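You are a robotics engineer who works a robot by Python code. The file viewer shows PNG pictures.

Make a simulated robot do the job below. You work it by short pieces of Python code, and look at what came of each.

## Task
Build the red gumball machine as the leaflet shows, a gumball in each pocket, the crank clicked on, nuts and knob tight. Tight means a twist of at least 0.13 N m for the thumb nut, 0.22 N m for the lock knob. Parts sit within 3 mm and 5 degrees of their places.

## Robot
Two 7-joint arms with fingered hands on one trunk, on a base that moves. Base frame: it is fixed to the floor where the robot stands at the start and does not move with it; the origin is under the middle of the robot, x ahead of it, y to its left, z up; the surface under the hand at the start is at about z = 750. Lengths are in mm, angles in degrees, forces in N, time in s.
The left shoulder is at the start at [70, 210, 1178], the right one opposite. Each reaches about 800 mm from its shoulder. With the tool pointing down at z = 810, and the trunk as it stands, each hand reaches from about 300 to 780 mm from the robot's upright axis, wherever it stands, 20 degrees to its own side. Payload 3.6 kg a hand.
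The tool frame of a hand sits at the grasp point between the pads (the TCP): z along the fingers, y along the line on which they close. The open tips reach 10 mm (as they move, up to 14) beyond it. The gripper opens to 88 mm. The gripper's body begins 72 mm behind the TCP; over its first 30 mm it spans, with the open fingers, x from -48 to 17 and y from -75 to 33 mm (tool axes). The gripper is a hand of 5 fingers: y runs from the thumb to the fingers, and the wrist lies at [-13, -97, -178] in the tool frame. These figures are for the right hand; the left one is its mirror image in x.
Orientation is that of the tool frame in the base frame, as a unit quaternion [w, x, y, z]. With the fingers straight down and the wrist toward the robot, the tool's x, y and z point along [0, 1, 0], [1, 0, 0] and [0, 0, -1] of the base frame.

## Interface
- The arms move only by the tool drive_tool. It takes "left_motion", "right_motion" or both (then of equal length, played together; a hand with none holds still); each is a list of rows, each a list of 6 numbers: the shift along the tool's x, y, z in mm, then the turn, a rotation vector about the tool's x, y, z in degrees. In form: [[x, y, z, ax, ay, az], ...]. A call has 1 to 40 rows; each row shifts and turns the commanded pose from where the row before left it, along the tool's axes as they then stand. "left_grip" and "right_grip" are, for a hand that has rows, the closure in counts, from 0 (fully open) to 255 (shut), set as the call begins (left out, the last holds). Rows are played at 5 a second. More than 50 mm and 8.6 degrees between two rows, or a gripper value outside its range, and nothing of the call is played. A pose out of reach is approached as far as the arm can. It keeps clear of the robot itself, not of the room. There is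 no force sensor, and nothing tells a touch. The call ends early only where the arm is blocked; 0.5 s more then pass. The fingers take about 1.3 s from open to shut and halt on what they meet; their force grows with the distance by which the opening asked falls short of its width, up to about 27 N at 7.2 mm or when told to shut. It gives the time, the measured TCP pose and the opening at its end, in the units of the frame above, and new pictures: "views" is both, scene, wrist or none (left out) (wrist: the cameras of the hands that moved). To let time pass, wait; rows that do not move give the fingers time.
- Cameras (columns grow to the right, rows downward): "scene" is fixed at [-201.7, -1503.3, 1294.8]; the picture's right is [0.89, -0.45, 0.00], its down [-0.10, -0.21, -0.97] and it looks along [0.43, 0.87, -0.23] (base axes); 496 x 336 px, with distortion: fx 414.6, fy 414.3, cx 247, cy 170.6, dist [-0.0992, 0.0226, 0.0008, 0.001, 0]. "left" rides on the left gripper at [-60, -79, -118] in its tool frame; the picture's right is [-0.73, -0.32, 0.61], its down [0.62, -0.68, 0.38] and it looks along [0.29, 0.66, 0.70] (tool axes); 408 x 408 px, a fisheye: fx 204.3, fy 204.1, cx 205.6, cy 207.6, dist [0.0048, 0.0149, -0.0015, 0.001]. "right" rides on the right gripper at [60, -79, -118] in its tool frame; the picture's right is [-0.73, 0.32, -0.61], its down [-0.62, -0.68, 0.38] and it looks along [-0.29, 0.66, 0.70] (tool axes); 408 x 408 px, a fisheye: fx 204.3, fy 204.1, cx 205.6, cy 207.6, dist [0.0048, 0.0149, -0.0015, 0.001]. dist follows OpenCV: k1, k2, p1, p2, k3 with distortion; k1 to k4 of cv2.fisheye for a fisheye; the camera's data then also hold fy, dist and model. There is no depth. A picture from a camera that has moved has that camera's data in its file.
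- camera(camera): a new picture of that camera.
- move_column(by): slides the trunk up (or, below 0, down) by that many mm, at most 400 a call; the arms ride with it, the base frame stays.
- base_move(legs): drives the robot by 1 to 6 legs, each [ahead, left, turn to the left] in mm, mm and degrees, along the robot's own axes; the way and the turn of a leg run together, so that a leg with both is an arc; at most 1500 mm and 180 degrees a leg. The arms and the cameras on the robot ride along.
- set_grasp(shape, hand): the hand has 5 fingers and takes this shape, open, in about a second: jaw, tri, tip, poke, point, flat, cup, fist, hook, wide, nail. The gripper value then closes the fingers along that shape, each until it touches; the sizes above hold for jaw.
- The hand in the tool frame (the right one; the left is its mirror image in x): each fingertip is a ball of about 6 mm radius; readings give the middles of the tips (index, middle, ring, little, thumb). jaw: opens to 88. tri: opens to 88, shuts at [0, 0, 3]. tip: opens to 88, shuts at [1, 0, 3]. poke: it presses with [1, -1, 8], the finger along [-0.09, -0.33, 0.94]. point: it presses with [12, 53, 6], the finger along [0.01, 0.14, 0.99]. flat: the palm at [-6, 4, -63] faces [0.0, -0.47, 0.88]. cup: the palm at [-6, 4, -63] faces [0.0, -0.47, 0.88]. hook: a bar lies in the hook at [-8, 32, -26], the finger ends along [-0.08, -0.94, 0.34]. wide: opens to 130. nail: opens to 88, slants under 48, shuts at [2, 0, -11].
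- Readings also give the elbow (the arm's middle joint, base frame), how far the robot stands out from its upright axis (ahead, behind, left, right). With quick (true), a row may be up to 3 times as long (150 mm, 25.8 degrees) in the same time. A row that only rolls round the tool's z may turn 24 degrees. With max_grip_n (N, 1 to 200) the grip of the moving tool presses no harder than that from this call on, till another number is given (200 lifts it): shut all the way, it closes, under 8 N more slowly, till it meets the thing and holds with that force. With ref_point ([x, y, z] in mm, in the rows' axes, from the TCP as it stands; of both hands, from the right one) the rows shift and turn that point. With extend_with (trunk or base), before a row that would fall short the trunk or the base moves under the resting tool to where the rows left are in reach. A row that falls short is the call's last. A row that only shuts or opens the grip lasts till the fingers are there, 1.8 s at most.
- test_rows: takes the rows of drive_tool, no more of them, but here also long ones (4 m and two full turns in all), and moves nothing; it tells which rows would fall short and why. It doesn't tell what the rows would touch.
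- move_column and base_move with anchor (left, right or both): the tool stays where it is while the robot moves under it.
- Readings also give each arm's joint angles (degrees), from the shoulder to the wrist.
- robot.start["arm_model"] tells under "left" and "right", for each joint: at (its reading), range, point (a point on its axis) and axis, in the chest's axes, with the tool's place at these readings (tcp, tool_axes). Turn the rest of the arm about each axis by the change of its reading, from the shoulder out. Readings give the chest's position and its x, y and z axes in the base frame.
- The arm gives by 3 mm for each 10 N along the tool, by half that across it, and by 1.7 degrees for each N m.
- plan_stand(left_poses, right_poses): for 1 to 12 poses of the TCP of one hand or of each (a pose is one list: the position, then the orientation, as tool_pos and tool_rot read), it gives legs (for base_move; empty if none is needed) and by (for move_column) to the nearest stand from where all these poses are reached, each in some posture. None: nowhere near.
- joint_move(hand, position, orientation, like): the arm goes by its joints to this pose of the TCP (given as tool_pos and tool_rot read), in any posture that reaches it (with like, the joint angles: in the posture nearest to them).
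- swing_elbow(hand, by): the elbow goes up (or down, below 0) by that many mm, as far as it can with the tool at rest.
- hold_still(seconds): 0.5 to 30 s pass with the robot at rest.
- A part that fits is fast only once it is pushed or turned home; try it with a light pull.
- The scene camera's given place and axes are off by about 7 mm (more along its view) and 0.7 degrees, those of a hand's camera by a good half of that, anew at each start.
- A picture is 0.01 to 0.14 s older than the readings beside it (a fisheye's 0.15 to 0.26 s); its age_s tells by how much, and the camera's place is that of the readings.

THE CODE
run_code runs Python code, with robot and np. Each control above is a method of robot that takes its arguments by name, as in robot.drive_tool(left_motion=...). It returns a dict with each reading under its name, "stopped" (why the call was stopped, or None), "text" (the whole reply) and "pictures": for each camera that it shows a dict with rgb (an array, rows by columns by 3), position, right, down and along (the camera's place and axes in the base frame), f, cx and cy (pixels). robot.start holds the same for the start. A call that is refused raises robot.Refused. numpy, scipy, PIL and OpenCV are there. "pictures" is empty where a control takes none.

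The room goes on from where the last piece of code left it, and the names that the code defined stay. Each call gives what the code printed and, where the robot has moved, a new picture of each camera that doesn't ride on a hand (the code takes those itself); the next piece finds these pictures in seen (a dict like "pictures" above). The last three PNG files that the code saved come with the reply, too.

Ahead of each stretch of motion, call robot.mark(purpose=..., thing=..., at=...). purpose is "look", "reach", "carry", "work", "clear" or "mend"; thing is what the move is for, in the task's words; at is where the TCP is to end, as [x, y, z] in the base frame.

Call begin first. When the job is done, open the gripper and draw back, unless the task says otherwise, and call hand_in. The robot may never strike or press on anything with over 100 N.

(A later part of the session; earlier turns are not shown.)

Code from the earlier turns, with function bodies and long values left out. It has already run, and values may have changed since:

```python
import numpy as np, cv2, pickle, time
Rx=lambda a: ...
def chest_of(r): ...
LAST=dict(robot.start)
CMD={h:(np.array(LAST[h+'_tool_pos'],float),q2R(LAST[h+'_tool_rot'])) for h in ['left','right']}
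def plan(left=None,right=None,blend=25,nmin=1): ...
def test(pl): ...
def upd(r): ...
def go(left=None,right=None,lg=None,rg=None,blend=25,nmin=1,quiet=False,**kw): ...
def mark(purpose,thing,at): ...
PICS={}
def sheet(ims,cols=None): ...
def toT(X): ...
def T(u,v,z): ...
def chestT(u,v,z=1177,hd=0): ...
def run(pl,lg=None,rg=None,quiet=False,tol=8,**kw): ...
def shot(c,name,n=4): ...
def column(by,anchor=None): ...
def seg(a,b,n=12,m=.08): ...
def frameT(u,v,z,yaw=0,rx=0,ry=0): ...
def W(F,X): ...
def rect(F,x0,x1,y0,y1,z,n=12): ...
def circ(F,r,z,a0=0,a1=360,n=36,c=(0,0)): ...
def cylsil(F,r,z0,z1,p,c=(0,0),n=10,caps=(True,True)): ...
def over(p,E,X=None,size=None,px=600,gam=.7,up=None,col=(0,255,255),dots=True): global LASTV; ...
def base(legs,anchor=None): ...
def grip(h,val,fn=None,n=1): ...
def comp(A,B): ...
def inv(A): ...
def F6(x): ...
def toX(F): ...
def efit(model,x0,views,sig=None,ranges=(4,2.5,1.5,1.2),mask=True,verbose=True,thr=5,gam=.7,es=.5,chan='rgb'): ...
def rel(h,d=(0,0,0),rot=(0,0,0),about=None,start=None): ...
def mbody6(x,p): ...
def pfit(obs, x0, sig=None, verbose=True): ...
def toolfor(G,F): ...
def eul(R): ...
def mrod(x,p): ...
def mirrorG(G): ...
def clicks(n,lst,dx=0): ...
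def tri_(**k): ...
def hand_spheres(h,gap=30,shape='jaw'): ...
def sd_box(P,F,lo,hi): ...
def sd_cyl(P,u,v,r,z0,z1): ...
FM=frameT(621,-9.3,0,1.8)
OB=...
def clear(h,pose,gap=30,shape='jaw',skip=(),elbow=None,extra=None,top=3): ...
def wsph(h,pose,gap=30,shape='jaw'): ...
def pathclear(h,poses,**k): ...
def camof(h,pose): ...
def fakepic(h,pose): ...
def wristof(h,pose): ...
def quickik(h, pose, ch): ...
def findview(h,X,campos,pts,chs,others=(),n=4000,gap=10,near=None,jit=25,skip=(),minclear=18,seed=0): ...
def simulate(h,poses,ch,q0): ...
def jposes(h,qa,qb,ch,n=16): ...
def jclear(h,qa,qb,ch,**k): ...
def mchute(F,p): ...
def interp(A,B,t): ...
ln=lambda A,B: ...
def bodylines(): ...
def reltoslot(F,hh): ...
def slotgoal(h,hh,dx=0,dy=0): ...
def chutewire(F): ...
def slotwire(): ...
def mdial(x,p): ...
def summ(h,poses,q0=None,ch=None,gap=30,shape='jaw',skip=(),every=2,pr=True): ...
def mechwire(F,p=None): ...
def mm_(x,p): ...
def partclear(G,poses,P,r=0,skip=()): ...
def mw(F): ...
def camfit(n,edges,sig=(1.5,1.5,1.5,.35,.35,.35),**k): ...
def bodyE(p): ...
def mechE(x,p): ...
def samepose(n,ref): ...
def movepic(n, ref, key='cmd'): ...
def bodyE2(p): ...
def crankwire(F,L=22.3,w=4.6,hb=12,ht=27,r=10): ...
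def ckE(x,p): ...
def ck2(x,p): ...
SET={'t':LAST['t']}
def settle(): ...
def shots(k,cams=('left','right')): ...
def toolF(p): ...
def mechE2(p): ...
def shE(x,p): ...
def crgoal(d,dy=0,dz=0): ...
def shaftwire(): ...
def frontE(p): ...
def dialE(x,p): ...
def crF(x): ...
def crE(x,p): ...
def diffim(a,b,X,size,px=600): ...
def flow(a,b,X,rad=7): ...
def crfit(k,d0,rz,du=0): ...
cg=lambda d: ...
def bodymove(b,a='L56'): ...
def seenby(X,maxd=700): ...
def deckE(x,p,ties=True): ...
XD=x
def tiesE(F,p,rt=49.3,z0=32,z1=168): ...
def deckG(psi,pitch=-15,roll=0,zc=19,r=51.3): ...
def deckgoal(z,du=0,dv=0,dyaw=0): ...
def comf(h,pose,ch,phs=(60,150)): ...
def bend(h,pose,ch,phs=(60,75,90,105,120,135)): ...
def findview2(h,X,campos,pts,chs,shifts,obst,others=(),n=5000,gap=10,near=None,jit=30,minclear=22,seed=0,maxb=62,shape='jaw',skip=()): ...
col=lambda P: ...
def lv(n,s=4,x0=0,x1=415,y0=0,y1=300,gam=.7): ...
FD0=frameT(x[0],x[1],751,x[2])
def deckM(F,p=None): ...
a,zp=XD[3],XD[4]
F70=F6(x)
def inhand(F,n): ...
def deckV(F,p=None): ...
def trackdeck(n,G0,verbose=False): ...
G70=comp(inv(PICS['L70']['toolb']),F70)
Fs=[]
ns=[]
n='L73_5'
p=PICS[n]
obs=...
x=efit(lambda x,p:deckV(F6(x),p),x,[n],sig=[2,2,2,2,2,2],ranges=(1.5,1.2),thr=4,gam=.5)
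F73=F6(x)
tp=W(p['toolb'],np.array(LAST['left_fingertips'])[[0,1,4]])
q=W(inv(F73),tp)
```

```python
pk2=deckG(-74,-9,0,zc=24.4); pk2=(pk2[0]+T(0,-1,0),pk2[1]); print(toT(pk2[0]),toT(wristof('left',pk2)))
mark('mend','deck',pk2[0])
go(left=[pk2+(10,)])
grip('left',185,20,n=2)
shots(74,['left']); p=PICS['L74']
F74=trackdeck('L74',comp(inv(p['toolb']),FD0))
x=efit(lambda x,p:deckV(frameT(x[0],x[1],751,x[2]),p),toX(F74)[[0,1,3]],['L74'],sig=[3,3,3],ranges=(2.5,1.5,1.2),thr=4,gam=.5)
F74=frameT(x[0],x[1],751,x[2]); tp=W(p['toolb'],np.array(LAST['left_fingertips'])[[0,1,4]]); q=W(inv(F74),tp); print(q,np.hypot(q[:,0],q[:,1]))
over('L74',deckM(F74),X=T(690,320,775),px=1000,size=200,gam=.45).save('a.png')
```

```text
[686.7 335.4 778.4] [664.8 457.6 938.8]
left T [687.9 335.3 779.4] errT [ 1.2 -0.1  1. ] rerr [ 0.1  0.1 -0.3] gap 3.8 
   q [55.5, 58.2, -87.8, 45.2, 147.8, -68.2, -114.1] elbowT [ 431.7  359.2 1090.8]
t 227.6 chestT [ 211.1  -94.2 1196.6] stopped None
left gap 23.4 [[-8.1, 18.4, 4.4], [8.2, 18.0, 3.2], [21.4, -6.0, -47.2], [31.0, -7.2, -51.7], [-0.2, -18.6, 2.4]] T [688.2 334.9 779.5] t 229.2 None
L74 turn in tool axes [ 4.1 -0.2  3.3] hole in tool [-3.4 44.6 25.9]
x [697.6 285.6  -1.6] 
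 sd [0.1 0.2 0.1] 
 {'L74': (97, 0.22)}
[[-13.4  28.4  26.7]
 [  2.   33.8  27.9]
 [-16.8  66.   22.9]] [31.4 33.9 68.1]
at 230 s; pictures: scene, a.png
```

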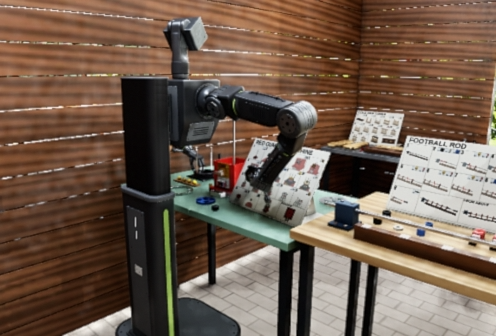

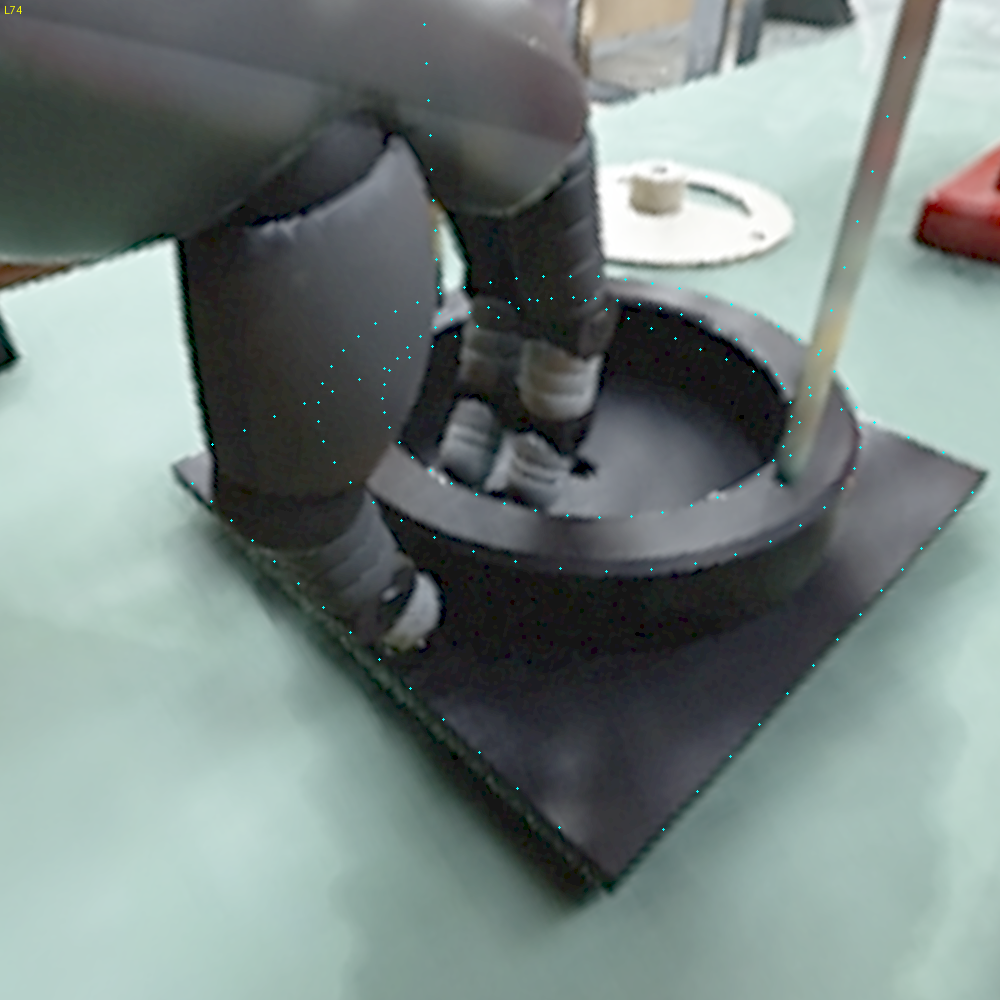

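```python
FD0=F74
t=rel('left',(-4.5,0.3,-6.5))
mark('mend','deck',t[0])
go(left=[t+(5,)],quiet=True)
grip('left',255,20,n=3)
shots(75,['left']); GD=comp(inv(PICS['L75']['toolb']),FD0); F=trackdeck('L75',GD)
tp=W(PICS['L75']['toolb'],np.array(LAST['left_fingertips'])[[0,1,4]]); q=W(inv(F),tp); print(q,np.hypot(q[:,0],q[:,1]))
t=rel('left',(0,-4,50))
mark('carry','deck',t[0])
go(left=[t+(11,)])
ns=['L75'];Fs=[F]
for k in range(2):
    upd(robot.hold_still(seconds=0.6+.1*k)); SET['t']=LAST['t']; n='L76_%d'%k; shot('left',n,n=2); print(LAST['t'],LAST['left_fingertips'][:2],LAST['left_fingertips'][4]); Fs.append(trackdeck(n,comp((np.array([0,0,3.]),Rx(6)),comp((np.array([0,0,-3.]),np.eye(3)),GD)))); ns.append(n)
sheet([over(n,deckV(F,PICS[n]),X=PICS[n]['toolb'][0]+T(0,-16,0),px=600,size=220,gam=.45) for n,F in zip(ns,Fs)],3).save('a.png')
```

```text
left gap 6.8 [[-3.1, 7.6, 3.0], [9.8, 10.3, 2.8], [20.7, -6.5, -51.9], [30.0, -6.4, -56.9], [3.1, -11.5, 1.2]] T [682.8 334.9 772.5] t 232.2 None
L75 turn in tool axes [ 1.1 -0.1 -1.1] hole in tool [ 3.2 50.2 23.2]
[[-17.   41.5  20.8]
 [ -5.6  42.9  21.3]
 [-18.1  62.   19. ]] [44.8 43.3 64.6]
left T [682.6 330.6 821.8] errT [ 0.4 -1.1 -0.1] rerr [ 0.1 -0.1 -0.2] gap 3.7 
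   q [58.6, 65.8, -86.3, 58.2, 143.8, -66.1, -106.8] elbowT [ 408.1  385.2 1115.9]
t 234.4 chestT [ 211.5  -92.2 1196.1] stopped None
235.0 [[-8.7, 8.1, 3.7], [5.4, 9.9, 4.2]] [-1.2, -10.5, 3.5]
L76_0 turn in tool axes [8.9 4.2 1.9] hole in tool [-2.2 43.8 30.3]
235.7 [[-8.7, 8.1, 3.7], [5.4, 9.9, 4.2]] [-1.2, -10.5, 3.5]
L76_1 turn in tool axes [8.8 4.2 1.7] hole in tool [-2.  44.3 30.9]
at 236 s; pictures: scene, a.png
```

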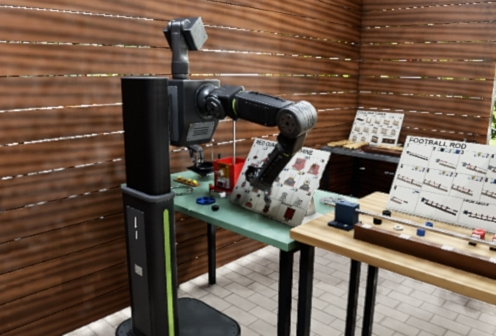

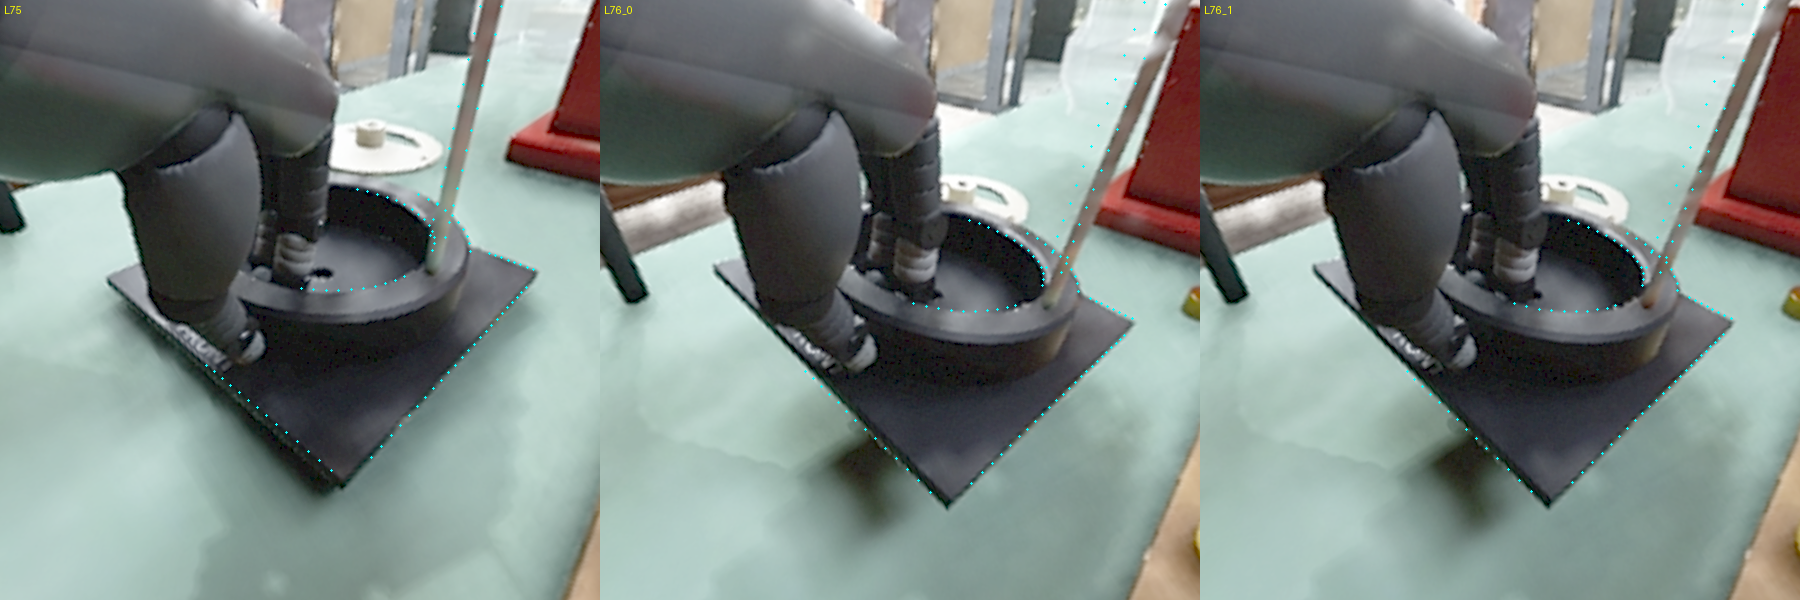

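```python
n='L76_1'; p=PICS[n]
obs=clicks(n,[((1548,500),(-a,a,zp)),((1733,322),(-a,-a,zp)),((1313,264),(a,a,zp)),((1648,305),(-49.3,0,32.1)),((1773,10),((-49.3,0,32),(-49.3,0,168))),((1712,155),((-49.3,0,32),(-49.3,0,168)))],dx=1200)
x=pfit(obs,toX(Fs[-1]),sig=[15,15,15,25,25,25])
x=efit(lambda x,p:deckV(F6(x),p),x,[n],sig=[2,2,2,2,2,2],ranges=(2,1.5,1.2),thr=4,gam=.5)
F76=F6(x); inhand(F76,n); G76=comp(inv(p['toolb']),F76)
tp=W(p['toolb'],np.array(LAST['left_fingertips'])[[0,1,4]]); q=W(inv(F76),tp); print(q,np.hypot(q[:,0],q[:,1]))
over(n,deckM(F76),X=T(685,316,825),px=900,size=220,gam=.45).save('a.png')
for dy in (0,-15,-30,-45):
    top=toolfor(G76,deckgoal(1120,dyaw=dy)); bot=toolfor(G76,deckgoal(895,dyaw=dy))
    print(dy,eul(top[1]),np.round(toT(wristof('left',top))),'top',[bend('left',top,chestT(u,v,z,hd)) for u,v,z,hd in ((140,-93,1400,0),(67,-93,1400,0),(20,-93,1400,0),(67,-170,1400,0))],'bot',[bend('left',bot,chestT(u,v,z,hd)) for u,v,z,hd in ((140,-93,1400,0),(67,-93,1400,0),(20,-93,1400,0),(67,-170,1400,0))])
```

```text
x [695.5 282.2 790.7  -3.    8.4  -4.5] sd [0.5 0.6 0.7 0.2 0.5 0.3] 
 res [ 0.3 -0.6  0.3 -0.7 -0.6 -0.3  0.3  3.3 -0.1  0.8]
x [695.2 284.2 792.5  -2.4   9.3  -4.7] 
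 sd [0.1 0.4 0.4 0.2 0.2 0.1] 
 {'L76_1': (98, 0.21)}
L76_1 turn in tool axes [7.9 7.  2.1] hole in tool [-2.1 45.2 29.2]
[[-17.7  39.4  22.4]
 [ -3.8  41.8  20.7]
 [-16.7  58.5  16.3]] [43.2 42.  60.8]
0 [ 19.9  -7.  -16.8] [ 426.  -44. 1282.] top [(92, 295), (81, 353), (74, 392), (76, 325)] bot [(76, 437), (66, 477), (60, 507), (58, 457)]
-15 [  4.9  -7.  -16.8] [ 423.    8. 1282.] top [(80, 269), (68, 330), (60, 372), (60, 313)] bot [(57, 419), (49, 461), (44, 492), (39, 449)]
-30 [-10.1  -7.  -16.8] [ 434.   58. 1282.] top [(63, 262), (50, 327), (43, 370), (39, 322)] bot [(36, 415), (31, 459), (27, 491), (23, 455)]
-45 [-25.1  -7.  -16.8] [ 458.  105. 1282.] top [(40, 277), (29, 344), (22, 389), (17, 350)] bot [(20, 425), (16, 471), (11, 505), (7, 475)]
at 236 s; pictures: a.png
```

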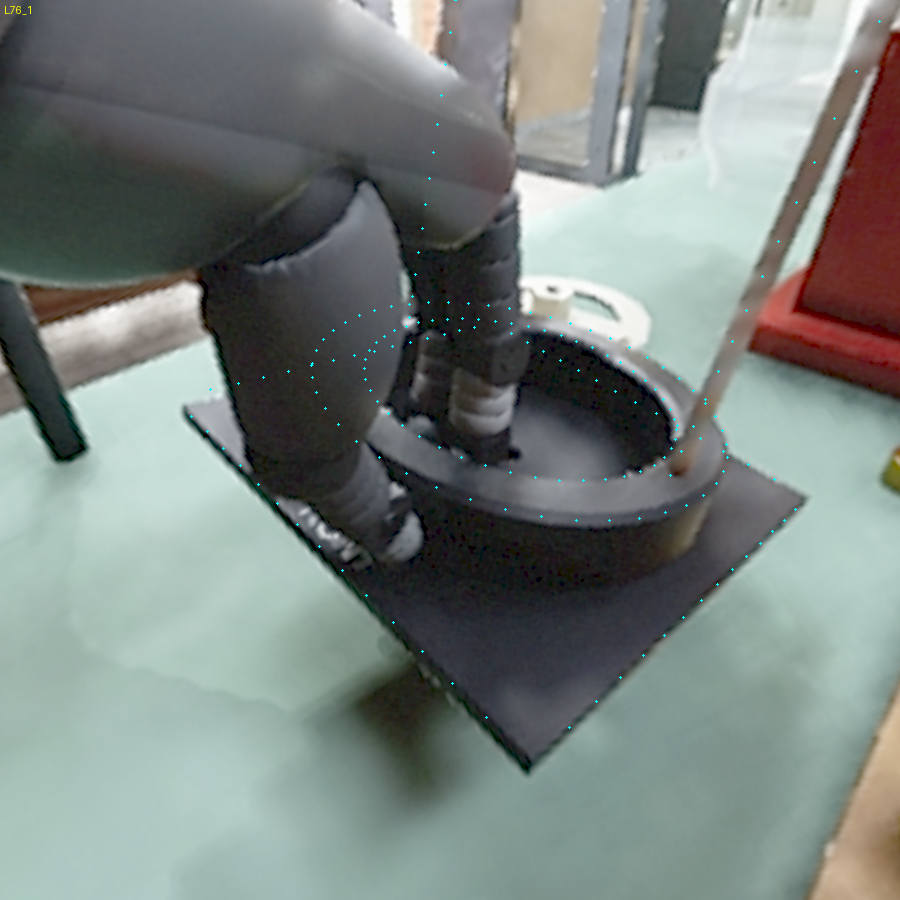

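```python
mark('carry','deck',CMD['left'][0]+T(-135,0,200))
column(200)
base([[-135,0,0]])
shots(77); p=PICS['L77']; print(LAST['left_fingertips'])
F=trackdeck('L77',G76)
over('L77',deckV(F,p),X=p['toolb'][0]+T(0,-16,0),px=700,size=220,gam=.45).save('a.png')
```

```text
left T [ 683.5  330.2 1021.5] errT [0. 0. 0.] rerr [0. 0. 0.] gap 4.6 
   q [58.6, 66.0, -86.0, 58.4, 143.7, -66.3, -106.7] elbowT [ 406.5  385.6 1317.9]
right T [ 490.  -299.2 1103.5] errT [0. 0. 0.] rerr [0. 0. 0.] gap 63.3 
   q [27.3, 89.0, -104.7, 131.8, -124.4, -46.8, 62.1] elbowT [ 287.1 -607.6 1360.3]
t 238.8 chestT [ 211.4  -94.4 1394.2] stopped None
left T [ 548.3  329.4 1020.9] errT [0. 0. 0.] rerr [0. 0. 0.] gap 4.8 
   q [58.7, 66.1, -86.0, 58.6, 143.7, -66.3, -106.6] elbowT [ 274.8  384.7 1314.8]
right T [ 356.9 -299.7 1104.9] errT [0. 0. 0.] rerr [0. 0. 0.] gap 63.3 
   q [27.4, 89.1, -104.6, 131.9, -124.4, -46.7, 62.1] elbowT [ 155.  -611.9 1360.8]
t 241.0 chestT [  78.1  -93.8 1393.2] stopped None
[528.0, 267.0, 608.0, 582.0] [101.1, -62.0, 19.7]
[[-8.7, 8.1, 3.7], [7.5, 10.2, 3.2], [21.2, -4.6, -54.7], [30.5, -4.7, -59.4], [-0.4, -10.6, 1.8]]
L77 turn in tool axes [8.  8.9 2.6] hole in tool [-0.6 45.1 29.1]
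at 242 s; pictures: scene, a.png
```

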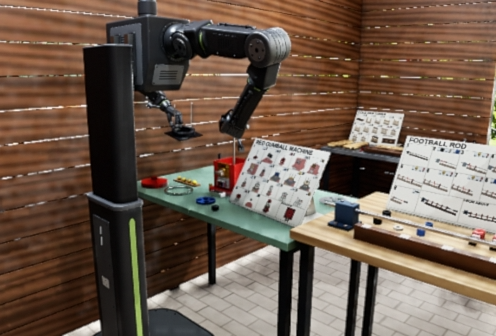

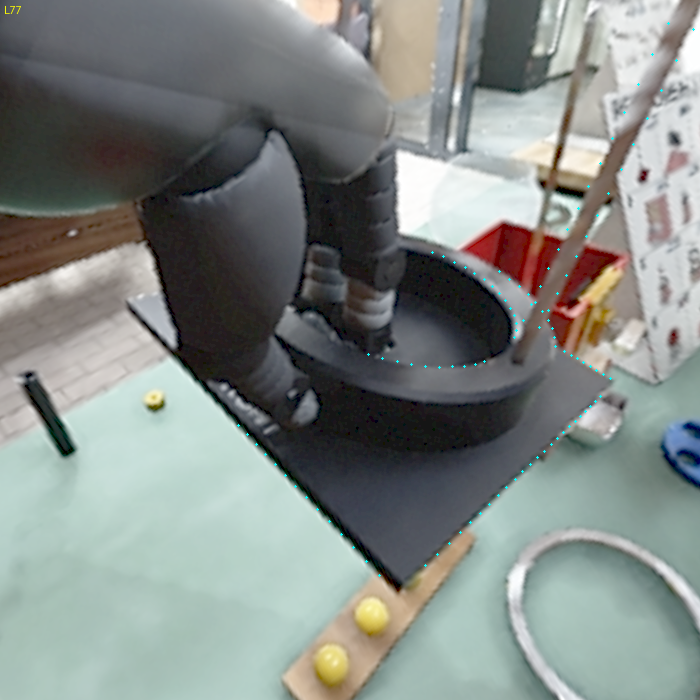

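```python
G77=comp(inv(PICS['L77']['toolb']),F); OB.pop('deck'); OB.pop('ties')
Xr=T(621,-9,1108); c=seenby(Xr,520)
c=['L77','R77']+[n for n in c if n not in('L77','R77')][:10]
sheet([over(n,[W(frameT(621.2,-9,0),seg((0,0,1070),(0,0,1110),9,0))],X=Xr,px=460,size=70,gam=.6) for n in c],4).save('a.png')
ch=chest_of(LAST)
top=toolfor(G77,deckgoal(1122,dyaw=-25)); bot=toolfor(G77,deckgoal(895))
ptsv=np.vstack([W(deckgoal(1125,dyaw=-25),[(70,70,0),(70,-70,0),(-70,70,0),(-70,-70,0)]),T(621,-9,1060)[None]])
sw=[wsph('left',toolfor(G77,deckgoal(z,dyaw=d)),14,'tri') for z,d in ((1122,-25),(1080,-20),(1040,-15))]
col=lambda P:sd_cyl(P,621,-9,100,890,1300)
vr=findview2('right',T(621,-9,1115),T(520,-150,1060),ptsv,[ch],[np.zeros(3)],[col],others=sw,n=6000,jit=40)
```

```text
[(201, 'R20'), (213, 'L25'), (219, 'L27'), (223, 'R22'), (263, 'R0'), (268, 'R21'), (283, 'R44'), (297, 'R46'), (311, 'L35'), (320, 'R47'), (322, 'L22'), (322, 'L36'), (332, 'L21'), (393, 'R61'), (399, 'R55'), (400, 'R56'), (417, 'L67'), (441, 'L77')]
128 tcp [ 650. -150. 1148.] eul [ 36.  -5. -82.] (30, 'obst') cam [ 515. -181. 1080.] px [ 49. 184.] [(483, array([80., 62., 46.]))]
139 tcp [ 646. -148. 1067.] eul [ 40.   2. -62.] (27, 'obst') cam [ 498. -191. 1053.] px [115. 131.] [(484, array([62., 43., 28.]))]
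165 tcp [ 643. -140. 1050.] eul [ 31.  29. -55.] (22, 'leaf') cam [ 494. -170. 1081.] px [ 75. 143.] [(474, array([60., 42., 23.]))]
at 242 s; pictures: a.png
```

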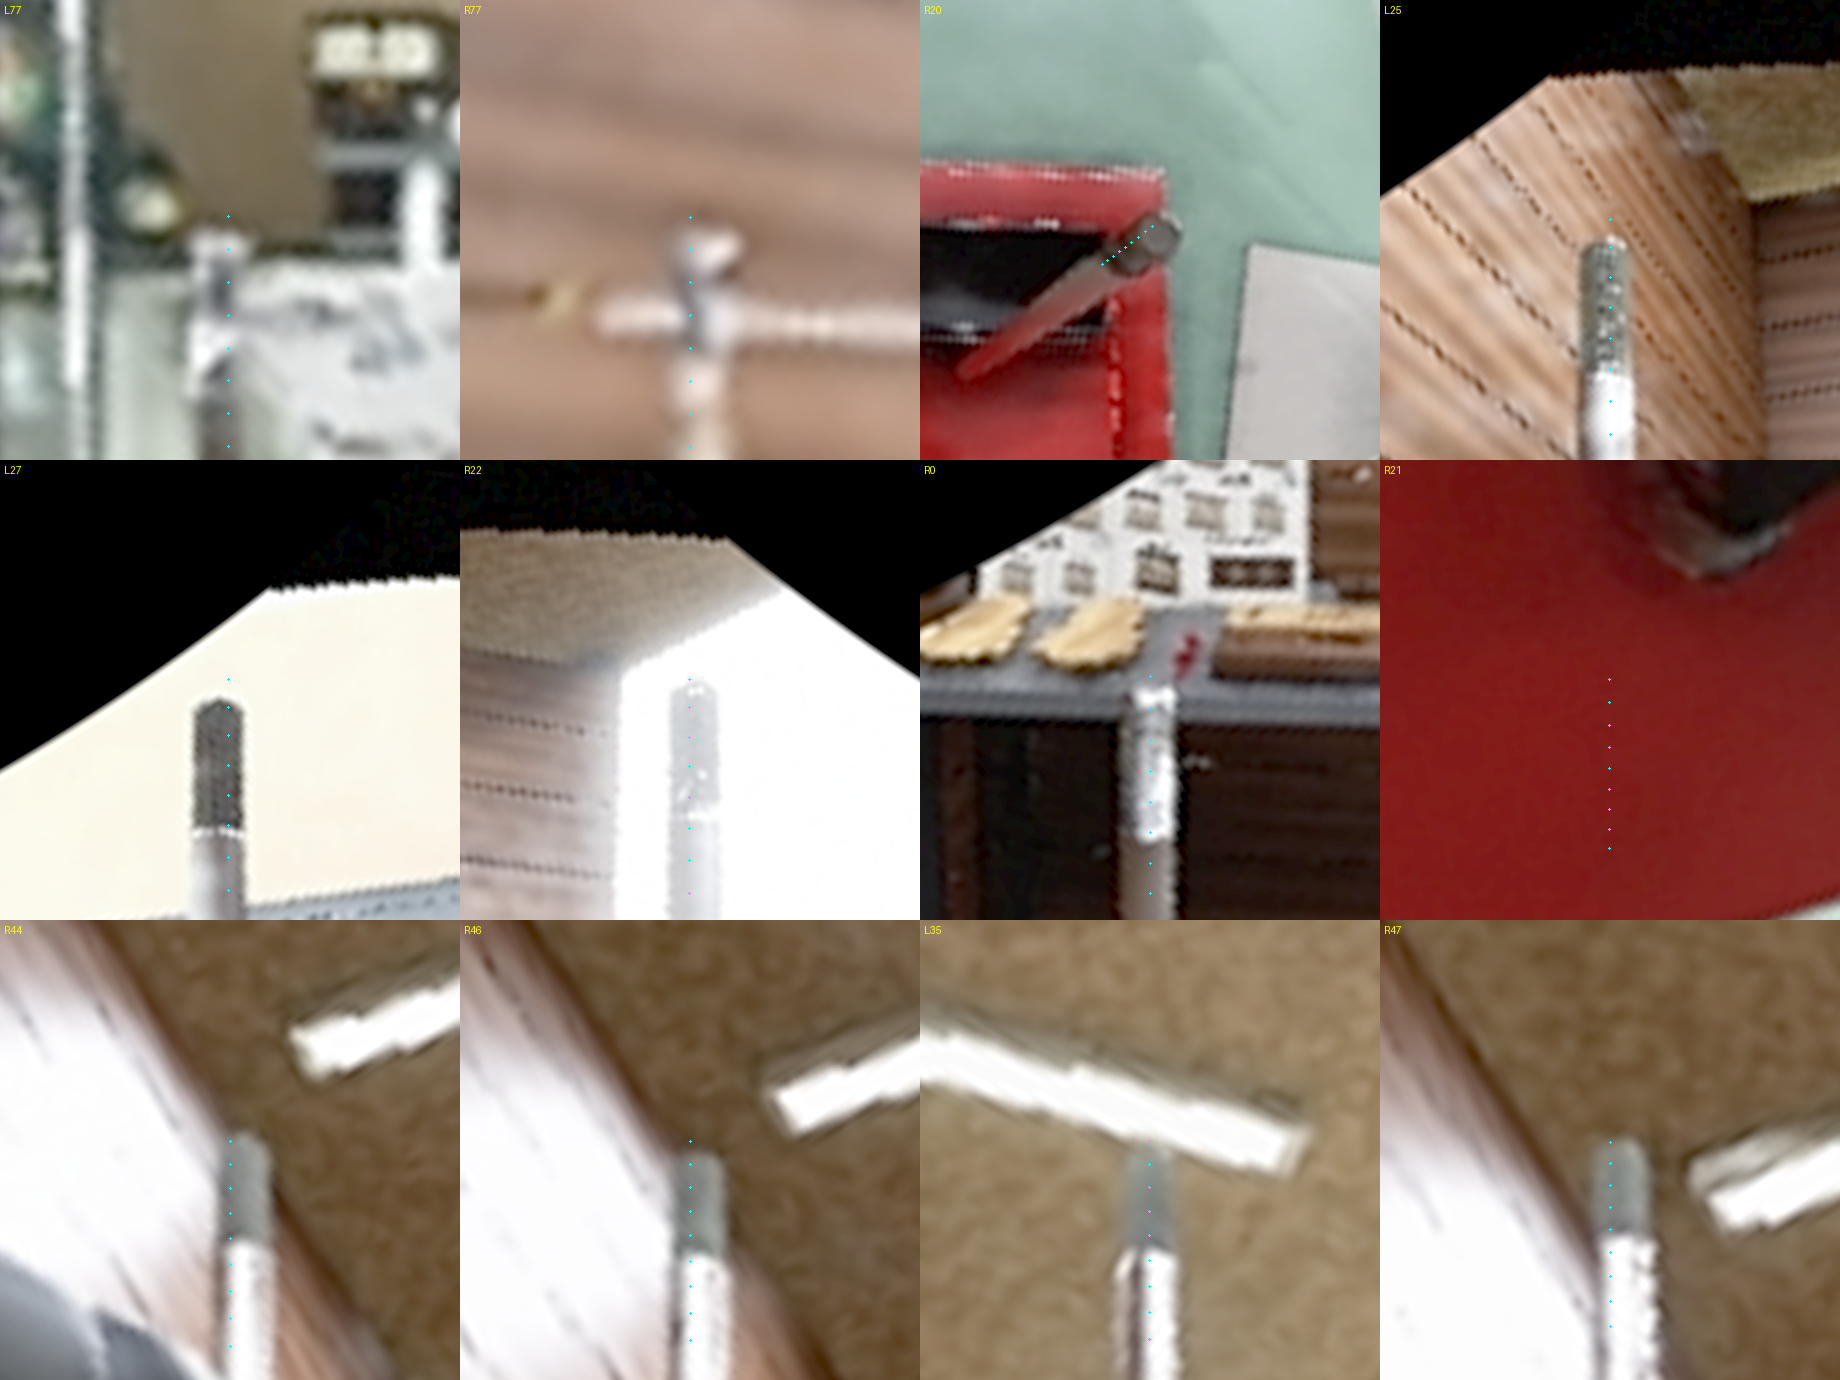

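```python
OB['rod']=lambda P:sd_cyl(P,621.7,-9.3,4,780,1108)
col=lambda P:sd_cyl(P,621,-9,100,1085,1300)
vr=findview2('right',T(621,-9,1115),T(525,-115,1010),ptsv,[ch],[np.zeros(3)],[col],others=sw[:1],n=6000,jit=30)
pts2=np.vstack([W(deckgoal(900),[(70,70,0),(-70,70,0),(-70,-70,0)]),T(555,-11,860)[None]])
sw2=[wsph('left',toolfor(G77,deckgoal(z,dyaw=d)),14,'tri') for z,d in ((895,0),(930,0))]
col2=lambda P:sd_box(P,FM,[-72,-72,890],[72,72,1100])
vr2=findview2('right',T(580,-40,895),T(450,-130,875),pts2,[ch],[np.zeros(3)],[col2],others=sw2,n=6000,jit=40,near=vr[0],maxb=68)
```

```text
Traceback (most recent call last):
  File "code167", line 7, in <module>
    vr2=findview2('right',T(580,-40,895),T(450,-130,875),pts2,[ch],[np.zeros(3)],[col2],others=sw2,n=6000,jit=40,near=vr[0],maxb=68)
                                                                                                                      ~~^^^
IndexError: list index out of range
at 242 s; pictures: none, as the robot has not moved
```

```python
vr=findview2('right',T(621,-9,1115),T(505,-115,1025),ptsv,[ch],[np.zeros(3)],[col],others=sw[:1],n=9000,jit=50,maxb=70,minclear=18)
print()
vr2=findview2('right',T(580,-40,895),T(450,-120,885),pts2,[ch],[np.zeros(3)],[col2],others=sw2,n=6000,jit=50,near=vr[0] if vr else None,maxb=70,minclear=18)
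```

```text
81 tcp [ 490.  -39. 1156.] eul [ -64.  -53. -175.] (25, 'obst') cam [ 463. -129. 1033.] px [ 59. 213.] [(434, array([89., 68., 50.]))]
82 tcp [ 495.  -72. 1130.] eul [ -34.  -64. -153.] (31, 'obst') cam [ 455. -165. 1013.] px [ 91. 246.] [(431, array([80., 60., 47.]))]
92 tcp [ 504.  -74. 1158.] eul [ -45.  -54. -175.] (24, 'obst') cam [ 509. -169. 1036.] px [ 53. 220.] [(459, array([81., 66., 60.]))]
107 tcp [ 637. -190. 1087.] eul [ -1. -48. -82.] (41, 'obst') cam [ 509. -196.  999.] px [203.  72.] [(462, array([85., 66., 47.]))]
124 tcp [ 560.   13. 1030.] eul [-153.   -7.  122.] (38, 'obst') cam [ 461. -105. 1029.] px [102. 287.] [(499, array([77., 67., 54.]))]

53 tcp [490.   2. 929.] eul [-122.  -64.  127.] (28, 'other') cam [ 433. -130.  872.] px [ 71. 256.] [(536, array([69., 55., 42.]))]
63 tcp [495.  13. 924.] eul [-131.  -83.  116.] (25, 'other') cam [ 424. -112.  866.] px [ 89. 308.] [(533, array([65., 51., 39.]))]
70 tcp [497. -11. 928.] eul [-127.  -44.  127.] (20, 'other') cam [ 442. -148.  882.] px [ 93. 209.] [(543, array([70., 57., 45.]))]
74 tcp [496.  21. 904.] eul [-152.  -62.  101.] (28, 'other') cam [ 418. -110.  878.] px [ 82. 290.] [(530, array([61., 48., 33.]))]
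81 tcp [472.  30. 941.] eul [-129.  -20.  134.] (36, 'other') cam [ 422. -110.  899.] px [ 69. 131.] [(567, array([78., 69., 59.]))]
at 242 s; pictures: none, as the robot has not moved
```

```python
def deckgoal(z,du=0,dv=0,dyaw=0): return frameT(621.7+du,-9.3+dv,z,92.2+dyaw)
Pd=np.array([(x,y,z) for x in np.linspace(-70,70,8) for y in np.linspace(-70,70,8) for z in (0,9)]+[(s*49.3,0,z) for s in(1,-1) for z in range(40,170,20)],float)
top=toolfor(G77,deckgoal(1119,dyaw=-45)); m1=toolfor(G77,deckgoal(1115,-30,150,dyaw=-72))
pl=plan(left=[m1+(32,),top+(28,)],right=[vr[2]]); test(pl)
summ('left',pl['left'],gap=14,shape='tri'); summ('right',pl['right'],gap=30,shape='tri'); print(partclear(G77,pl['left'],Pd))
def pairclear(pl,G=None,P=None,gl=14,gr=20,holder='left'):
    o=[]
    for a_,b_ in zip(pl['left'],pl['right']):
        A=wsph('left',a_,gl,'tri'); B=wsph('right',b_,gr,'tri')
        d=(np.linalg.norm(A[:,None,:3]-B[None,:,:3],axis=2)-A[:,None,3]-B[None,:,3]).min(); e=999
        if G is not None:
            X=W(comp(a_ if holder=='left' else b_,G),P); O=B if holder=='left' else A; e=(np.linalg.norm(X[:,None]-O[None,:,:3],axis=2)-O[None,:,3]).min()
        o.append((round(d),round(e)))
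    return o
print(pairclear(pl,G77,Pd))
```

```text
13 rows: every row is in reach
left fingertips at the last pose, as now bent (base frame): [[545.0, 197.0, 1142.0], [549.0, 214.0, 1140.0], [520.0, 238.0, 1189.0], [519.0, 248.0, 1191.0], [527.0, 208.0, 1137.0]]
right fingertips at the last pose, as now bent (base frame): [[467.0, 122.0, 1156.0], [464.0, 114.0, 1168.0], [479.0, 52.0, 1147.0], [475.0, 42.0, 1151.0], [533.0, 81.0, 1157.0]]
left
[[  59.2   67.6  -85.9   63.1  143.9  -63.4 -102.3    0.   268.9  386.5 1323.2]
 [  62.2   73.   -86.2   79.3  142.9  -52.9  -87.     0.   249.3  398.8 1342.1]
 [  66.2   76.1  -87.    92.5  139.1  -42.7  -70.1    0.   238.2  404.7 1355.6]
 [  71.5   76.7  -90.3  104.3  127.4  -30.5  -47.3    0.1  238.2  405.7 1363.7]
 [  81.4   72.8 -102.4  114.1   88.6  -18.2   -0.2    0.1  260.1  398.5 1371.4]
 [  73.    65.9  -93.2  120.8   41.5  -28.6   51.6    0.   289.2  382.1 1349.1]
 [  67.9   58.2  -87.6  123.3   28.2  -42.4   67.5    0.   317.8  359.3 1325.9]]
[((31, 0), 'wall'), ((43, 12), 'rod'), ((185, 12), 'leaf'), ((227, 10), 'body'), ((229, 11), 'mech')]
right
[[  28.4   86.5 -103.6  131.3 -124.4  -45.9   62.2    0.   162.5 -611.2 1350. ]
 [  31.2   79.  -101.3  128.2 -127.2  -45.3   64.5    0.   186.2 -602.4 1317.5]
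 [  34.4   70.9  -99.4  123.6 -130.6  -45.7   67.9    0.   214.5 -587.  1286.5]
 [  38.    62.3  -98.3  117.5 -134.5  -47.3   72.     0.   246.4 -564.6 1259.3]
 [  41.7   53.2  -97.7  109.7 -138.5  -50.5   76.5    0.   280.6 -534.8 1237.4]
 [  45.3   43.7  -97.6  100.  -142.2  -55.6   80.9    0.   315.1 -497.4 1221.6]
 [  47.8   36.1  -97.8   91.3 -144.7  -60.6   84.1    0.   339.7 -463.8 1213.9]]
[((92, 12), 'leaf'), ((129, 12), 'rod'), ((149, 12), 'body'), ((166, 12), 'mech'), ((192, 12), 'crank')]
[((10, 9), 'rod'), ((109, 12), 'leaf'), ((163, 2), 'body'), ((182, 2), 'mech')]
[(574, 491), (532, 443), (491, 396), (450, 350), (410, 306), (370, 264), (327, 224), (282, 188), (239, 157), (195, 132), (153, 103), (107, 69), (83, 52)]
at 242 s; pictures: scene
```

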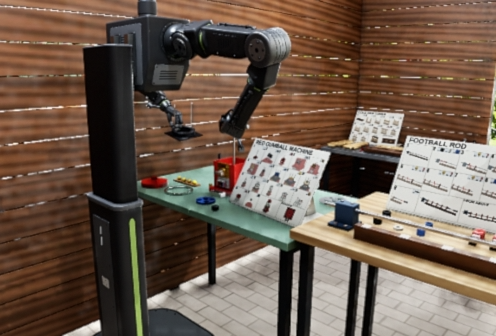

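```python
top=toolfor(G77,deckgoal(1126,dyaw=-45)); m1=toolfor(G77,deckgoal(1122,-30,150,dyaw=-72))
pl=plan(left=[m1+(32,),top+(24,)],right=[vr[2]],nmin=18)
mark('carry','deck',top[0])
run(pl); shots(78); print(LAST['left_fingertips'])
F=trackdeck('L78',G77)
def rodwire(z0=1000,z1=1107): return [W(frameT(621.7,-9.3,0),seg((0,0,z0),(0,0,z1),14,0))]
def deckU(F): 
    a,zp=XD[3:5]; return rect(F,-a,a,-a,a,zp-3.5,n=14)+[circ(F,4.8,5.8,n=12)]
sheet([over('L78',deckV(F,PICS['L78'])+rodwire(850),X=T(600,0,1090),px=900,size=330,gam=.45),over('R78',deckU(F)+rodwire(),X=T(621,-9,1120),px=900,size=240,gam=.45)]).save('a.png')
```

```text
left T [ 575.9   16.4 1147.8] errT [-0.2  1.2 -0.7] rerr [-0.1 -0.1 -0. ] gap 5.3 
   q [68.4, 58.6, -86.6, 124.6, 29.6, -43.6, 66.7] elbowT [ 316.4  364.8 1325.6]
right T [ 502.6  -75.  1158.9] errT [-1.  -0.9  0.8] rerr [0.  0.1 0.2] gap 63.3 
   q [47.2, 37.0, -96.7, 92.7, -145.4, -59.9, 84.4] elbowT [ 337.2 -467.6 1211.5]
t 246.5 chestT [  78.7  -93.9 1392.4] stopped None
[[-9.2, 8.2, 4.4], [5.8, 8.5, 3.1], [21.2, -4.6, -54.7], [30.5, -4.7, -59.4], [0.0, -12.3, 2.7]]
L78 turn in tool axes [11.  14.4 -0.6] hole in tool [ 4.7 45.8 34.4]
at 247 s; pictures: scene, a.png
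```

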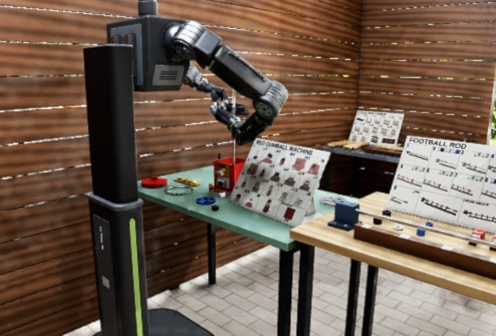

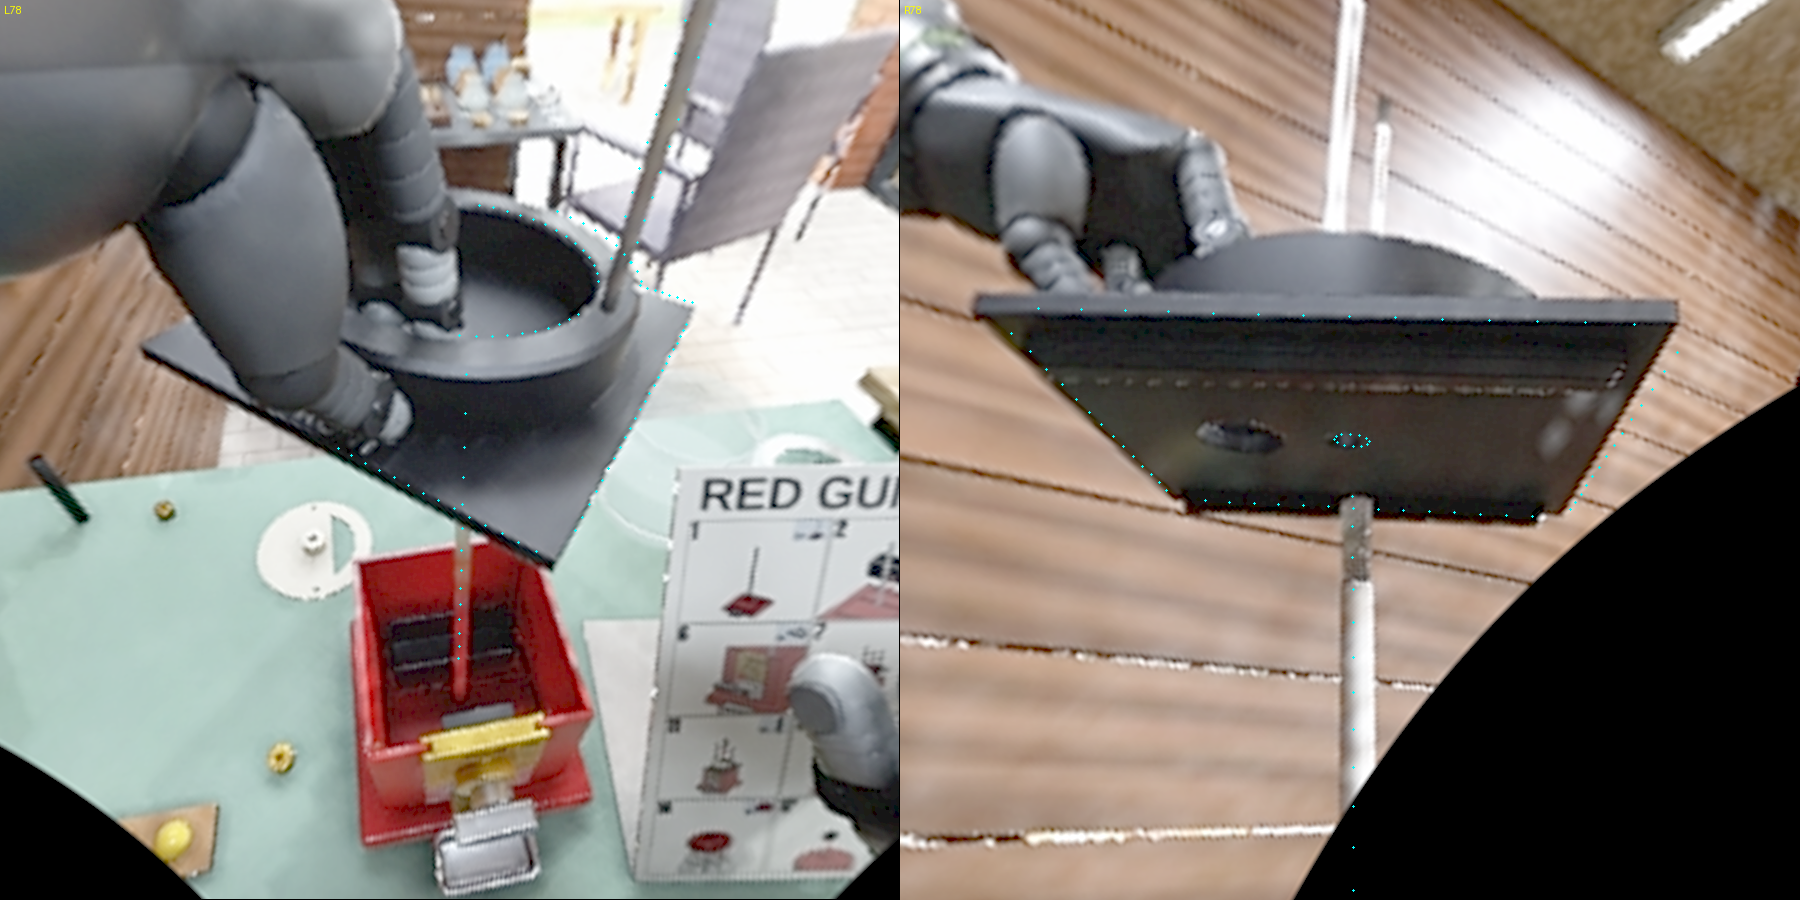

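```python
def deckR(F,p):
    a,zp=XD[3:5]
    L=lambda A,B,n=14:W(F,seg(A,B,n))
    return [L((-a,a,zp),(-a,40,zp),6),L((-a,-45,zp),(-a,-a,zp),6),L((-a,a,zp-4.5),(a,a,zp-4.5),20),L((-a,-a,zp-4.5),(a,-a,zp-4.5),20),L((-a,a,zp),(-a,a,zp-4.5),4),L((-a,-a,zp),(-a,-a,zp-4.5),4),circ(F,58.2,32.1,150,230,16),L((58,58,0),(58,-58,0),16)]+cylsil(F,2.5,70,140,p,c=(-49.3,0),n=8,caps=(False,False))+cylsil(F,2.5,130,155,p,c=(49.3,0),n=5,caps=(False,False))
def rodE(x,p):
    Fr=frameT(x[0],x[1],0)
    if p['cam']=='left': return cylsil(Fr,4,x[3],x[4],p,n=16,caps=(False,False))
    return cylsil(Fr,4,1030,1080,p,n=12,caps=(False,False))+cylsil(Fr,3.8,1088,1104,p,n=6,caps=(False,False))+[circ(Fr,3.2,x[2],200,280,5)]
xr=efit(lambda x,p:rodE(np.r_[x,930,1000],p),[622,-10,1107],['L78','R78'],sig=[2,2,2],ranges=(2,1.5,1.2))
x=efit(lambda x,p:deckV(F6(x),p) if p['cam']=='left' else deckR(F6(x),p),toX(F),['L78','R78'],sig=[3,3,3,3,3,3],ranges=(3,2,1.5,1.2),thr=4,gam=.5)
F=F6(x); inhand(F,'L78'); print('hole',toT(W(F,[0,0,5])),'rod',xr)
tp=W(PICS['L78']['toolb'],np.array(LAST['left_fingertips'])[[0,1,4]]); q=W(inv(F),tp); print(q,np.hypot(q[:,0],q[:,1]))
sheet([over('L78',deckV(F,PICS['L78'])+rodE(np.r_[xr,930,1000],PICS['L78']),X=T(600,0,1110),px=900,size=220,gam=.45),over('R78',deckR(F,PICS['R78'])+[circ(F,4.8,5,n=12)]+rodE(np.r_[xr,0,0],PICS['R78']),X=T(621,-9,1130),px=900,size=220,gam=.4)]).save('a.png')
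over('R78',[],X=T(621,-9,1115),px=900,size=60,gam=.35).save('b.png')
```

```text
x [ 622.2   -9.9 1105.6] 
 sd [0.1 0.1 0.3] 
 {'L78': (32, 0.11), 'R78': (35, 0.14)}
x [ 622.8   -2.6 1120.9   50.2    5.4    0.9] 
 sd [0.1 0.1 0.1 0.1 0.1 0.1] 
 {'L78': (94, 0.39), 'R78': (114, 0.18)}
L78 turn in tool axes [10.8 14.2  0.4] hole in tool [ 4.6 43.9 32.6]
hole [ 622.9   -3.1 1125.9] rod [ 622.2   -9.9 1105.6]
[[-20.3  39.5  25.1]
 [ -5.9  43.3  22.8]
 [-17.7  60.6  17.6]] [44.4 43.7 63.1]
at 247 s; pictures: a.png, b.png
```

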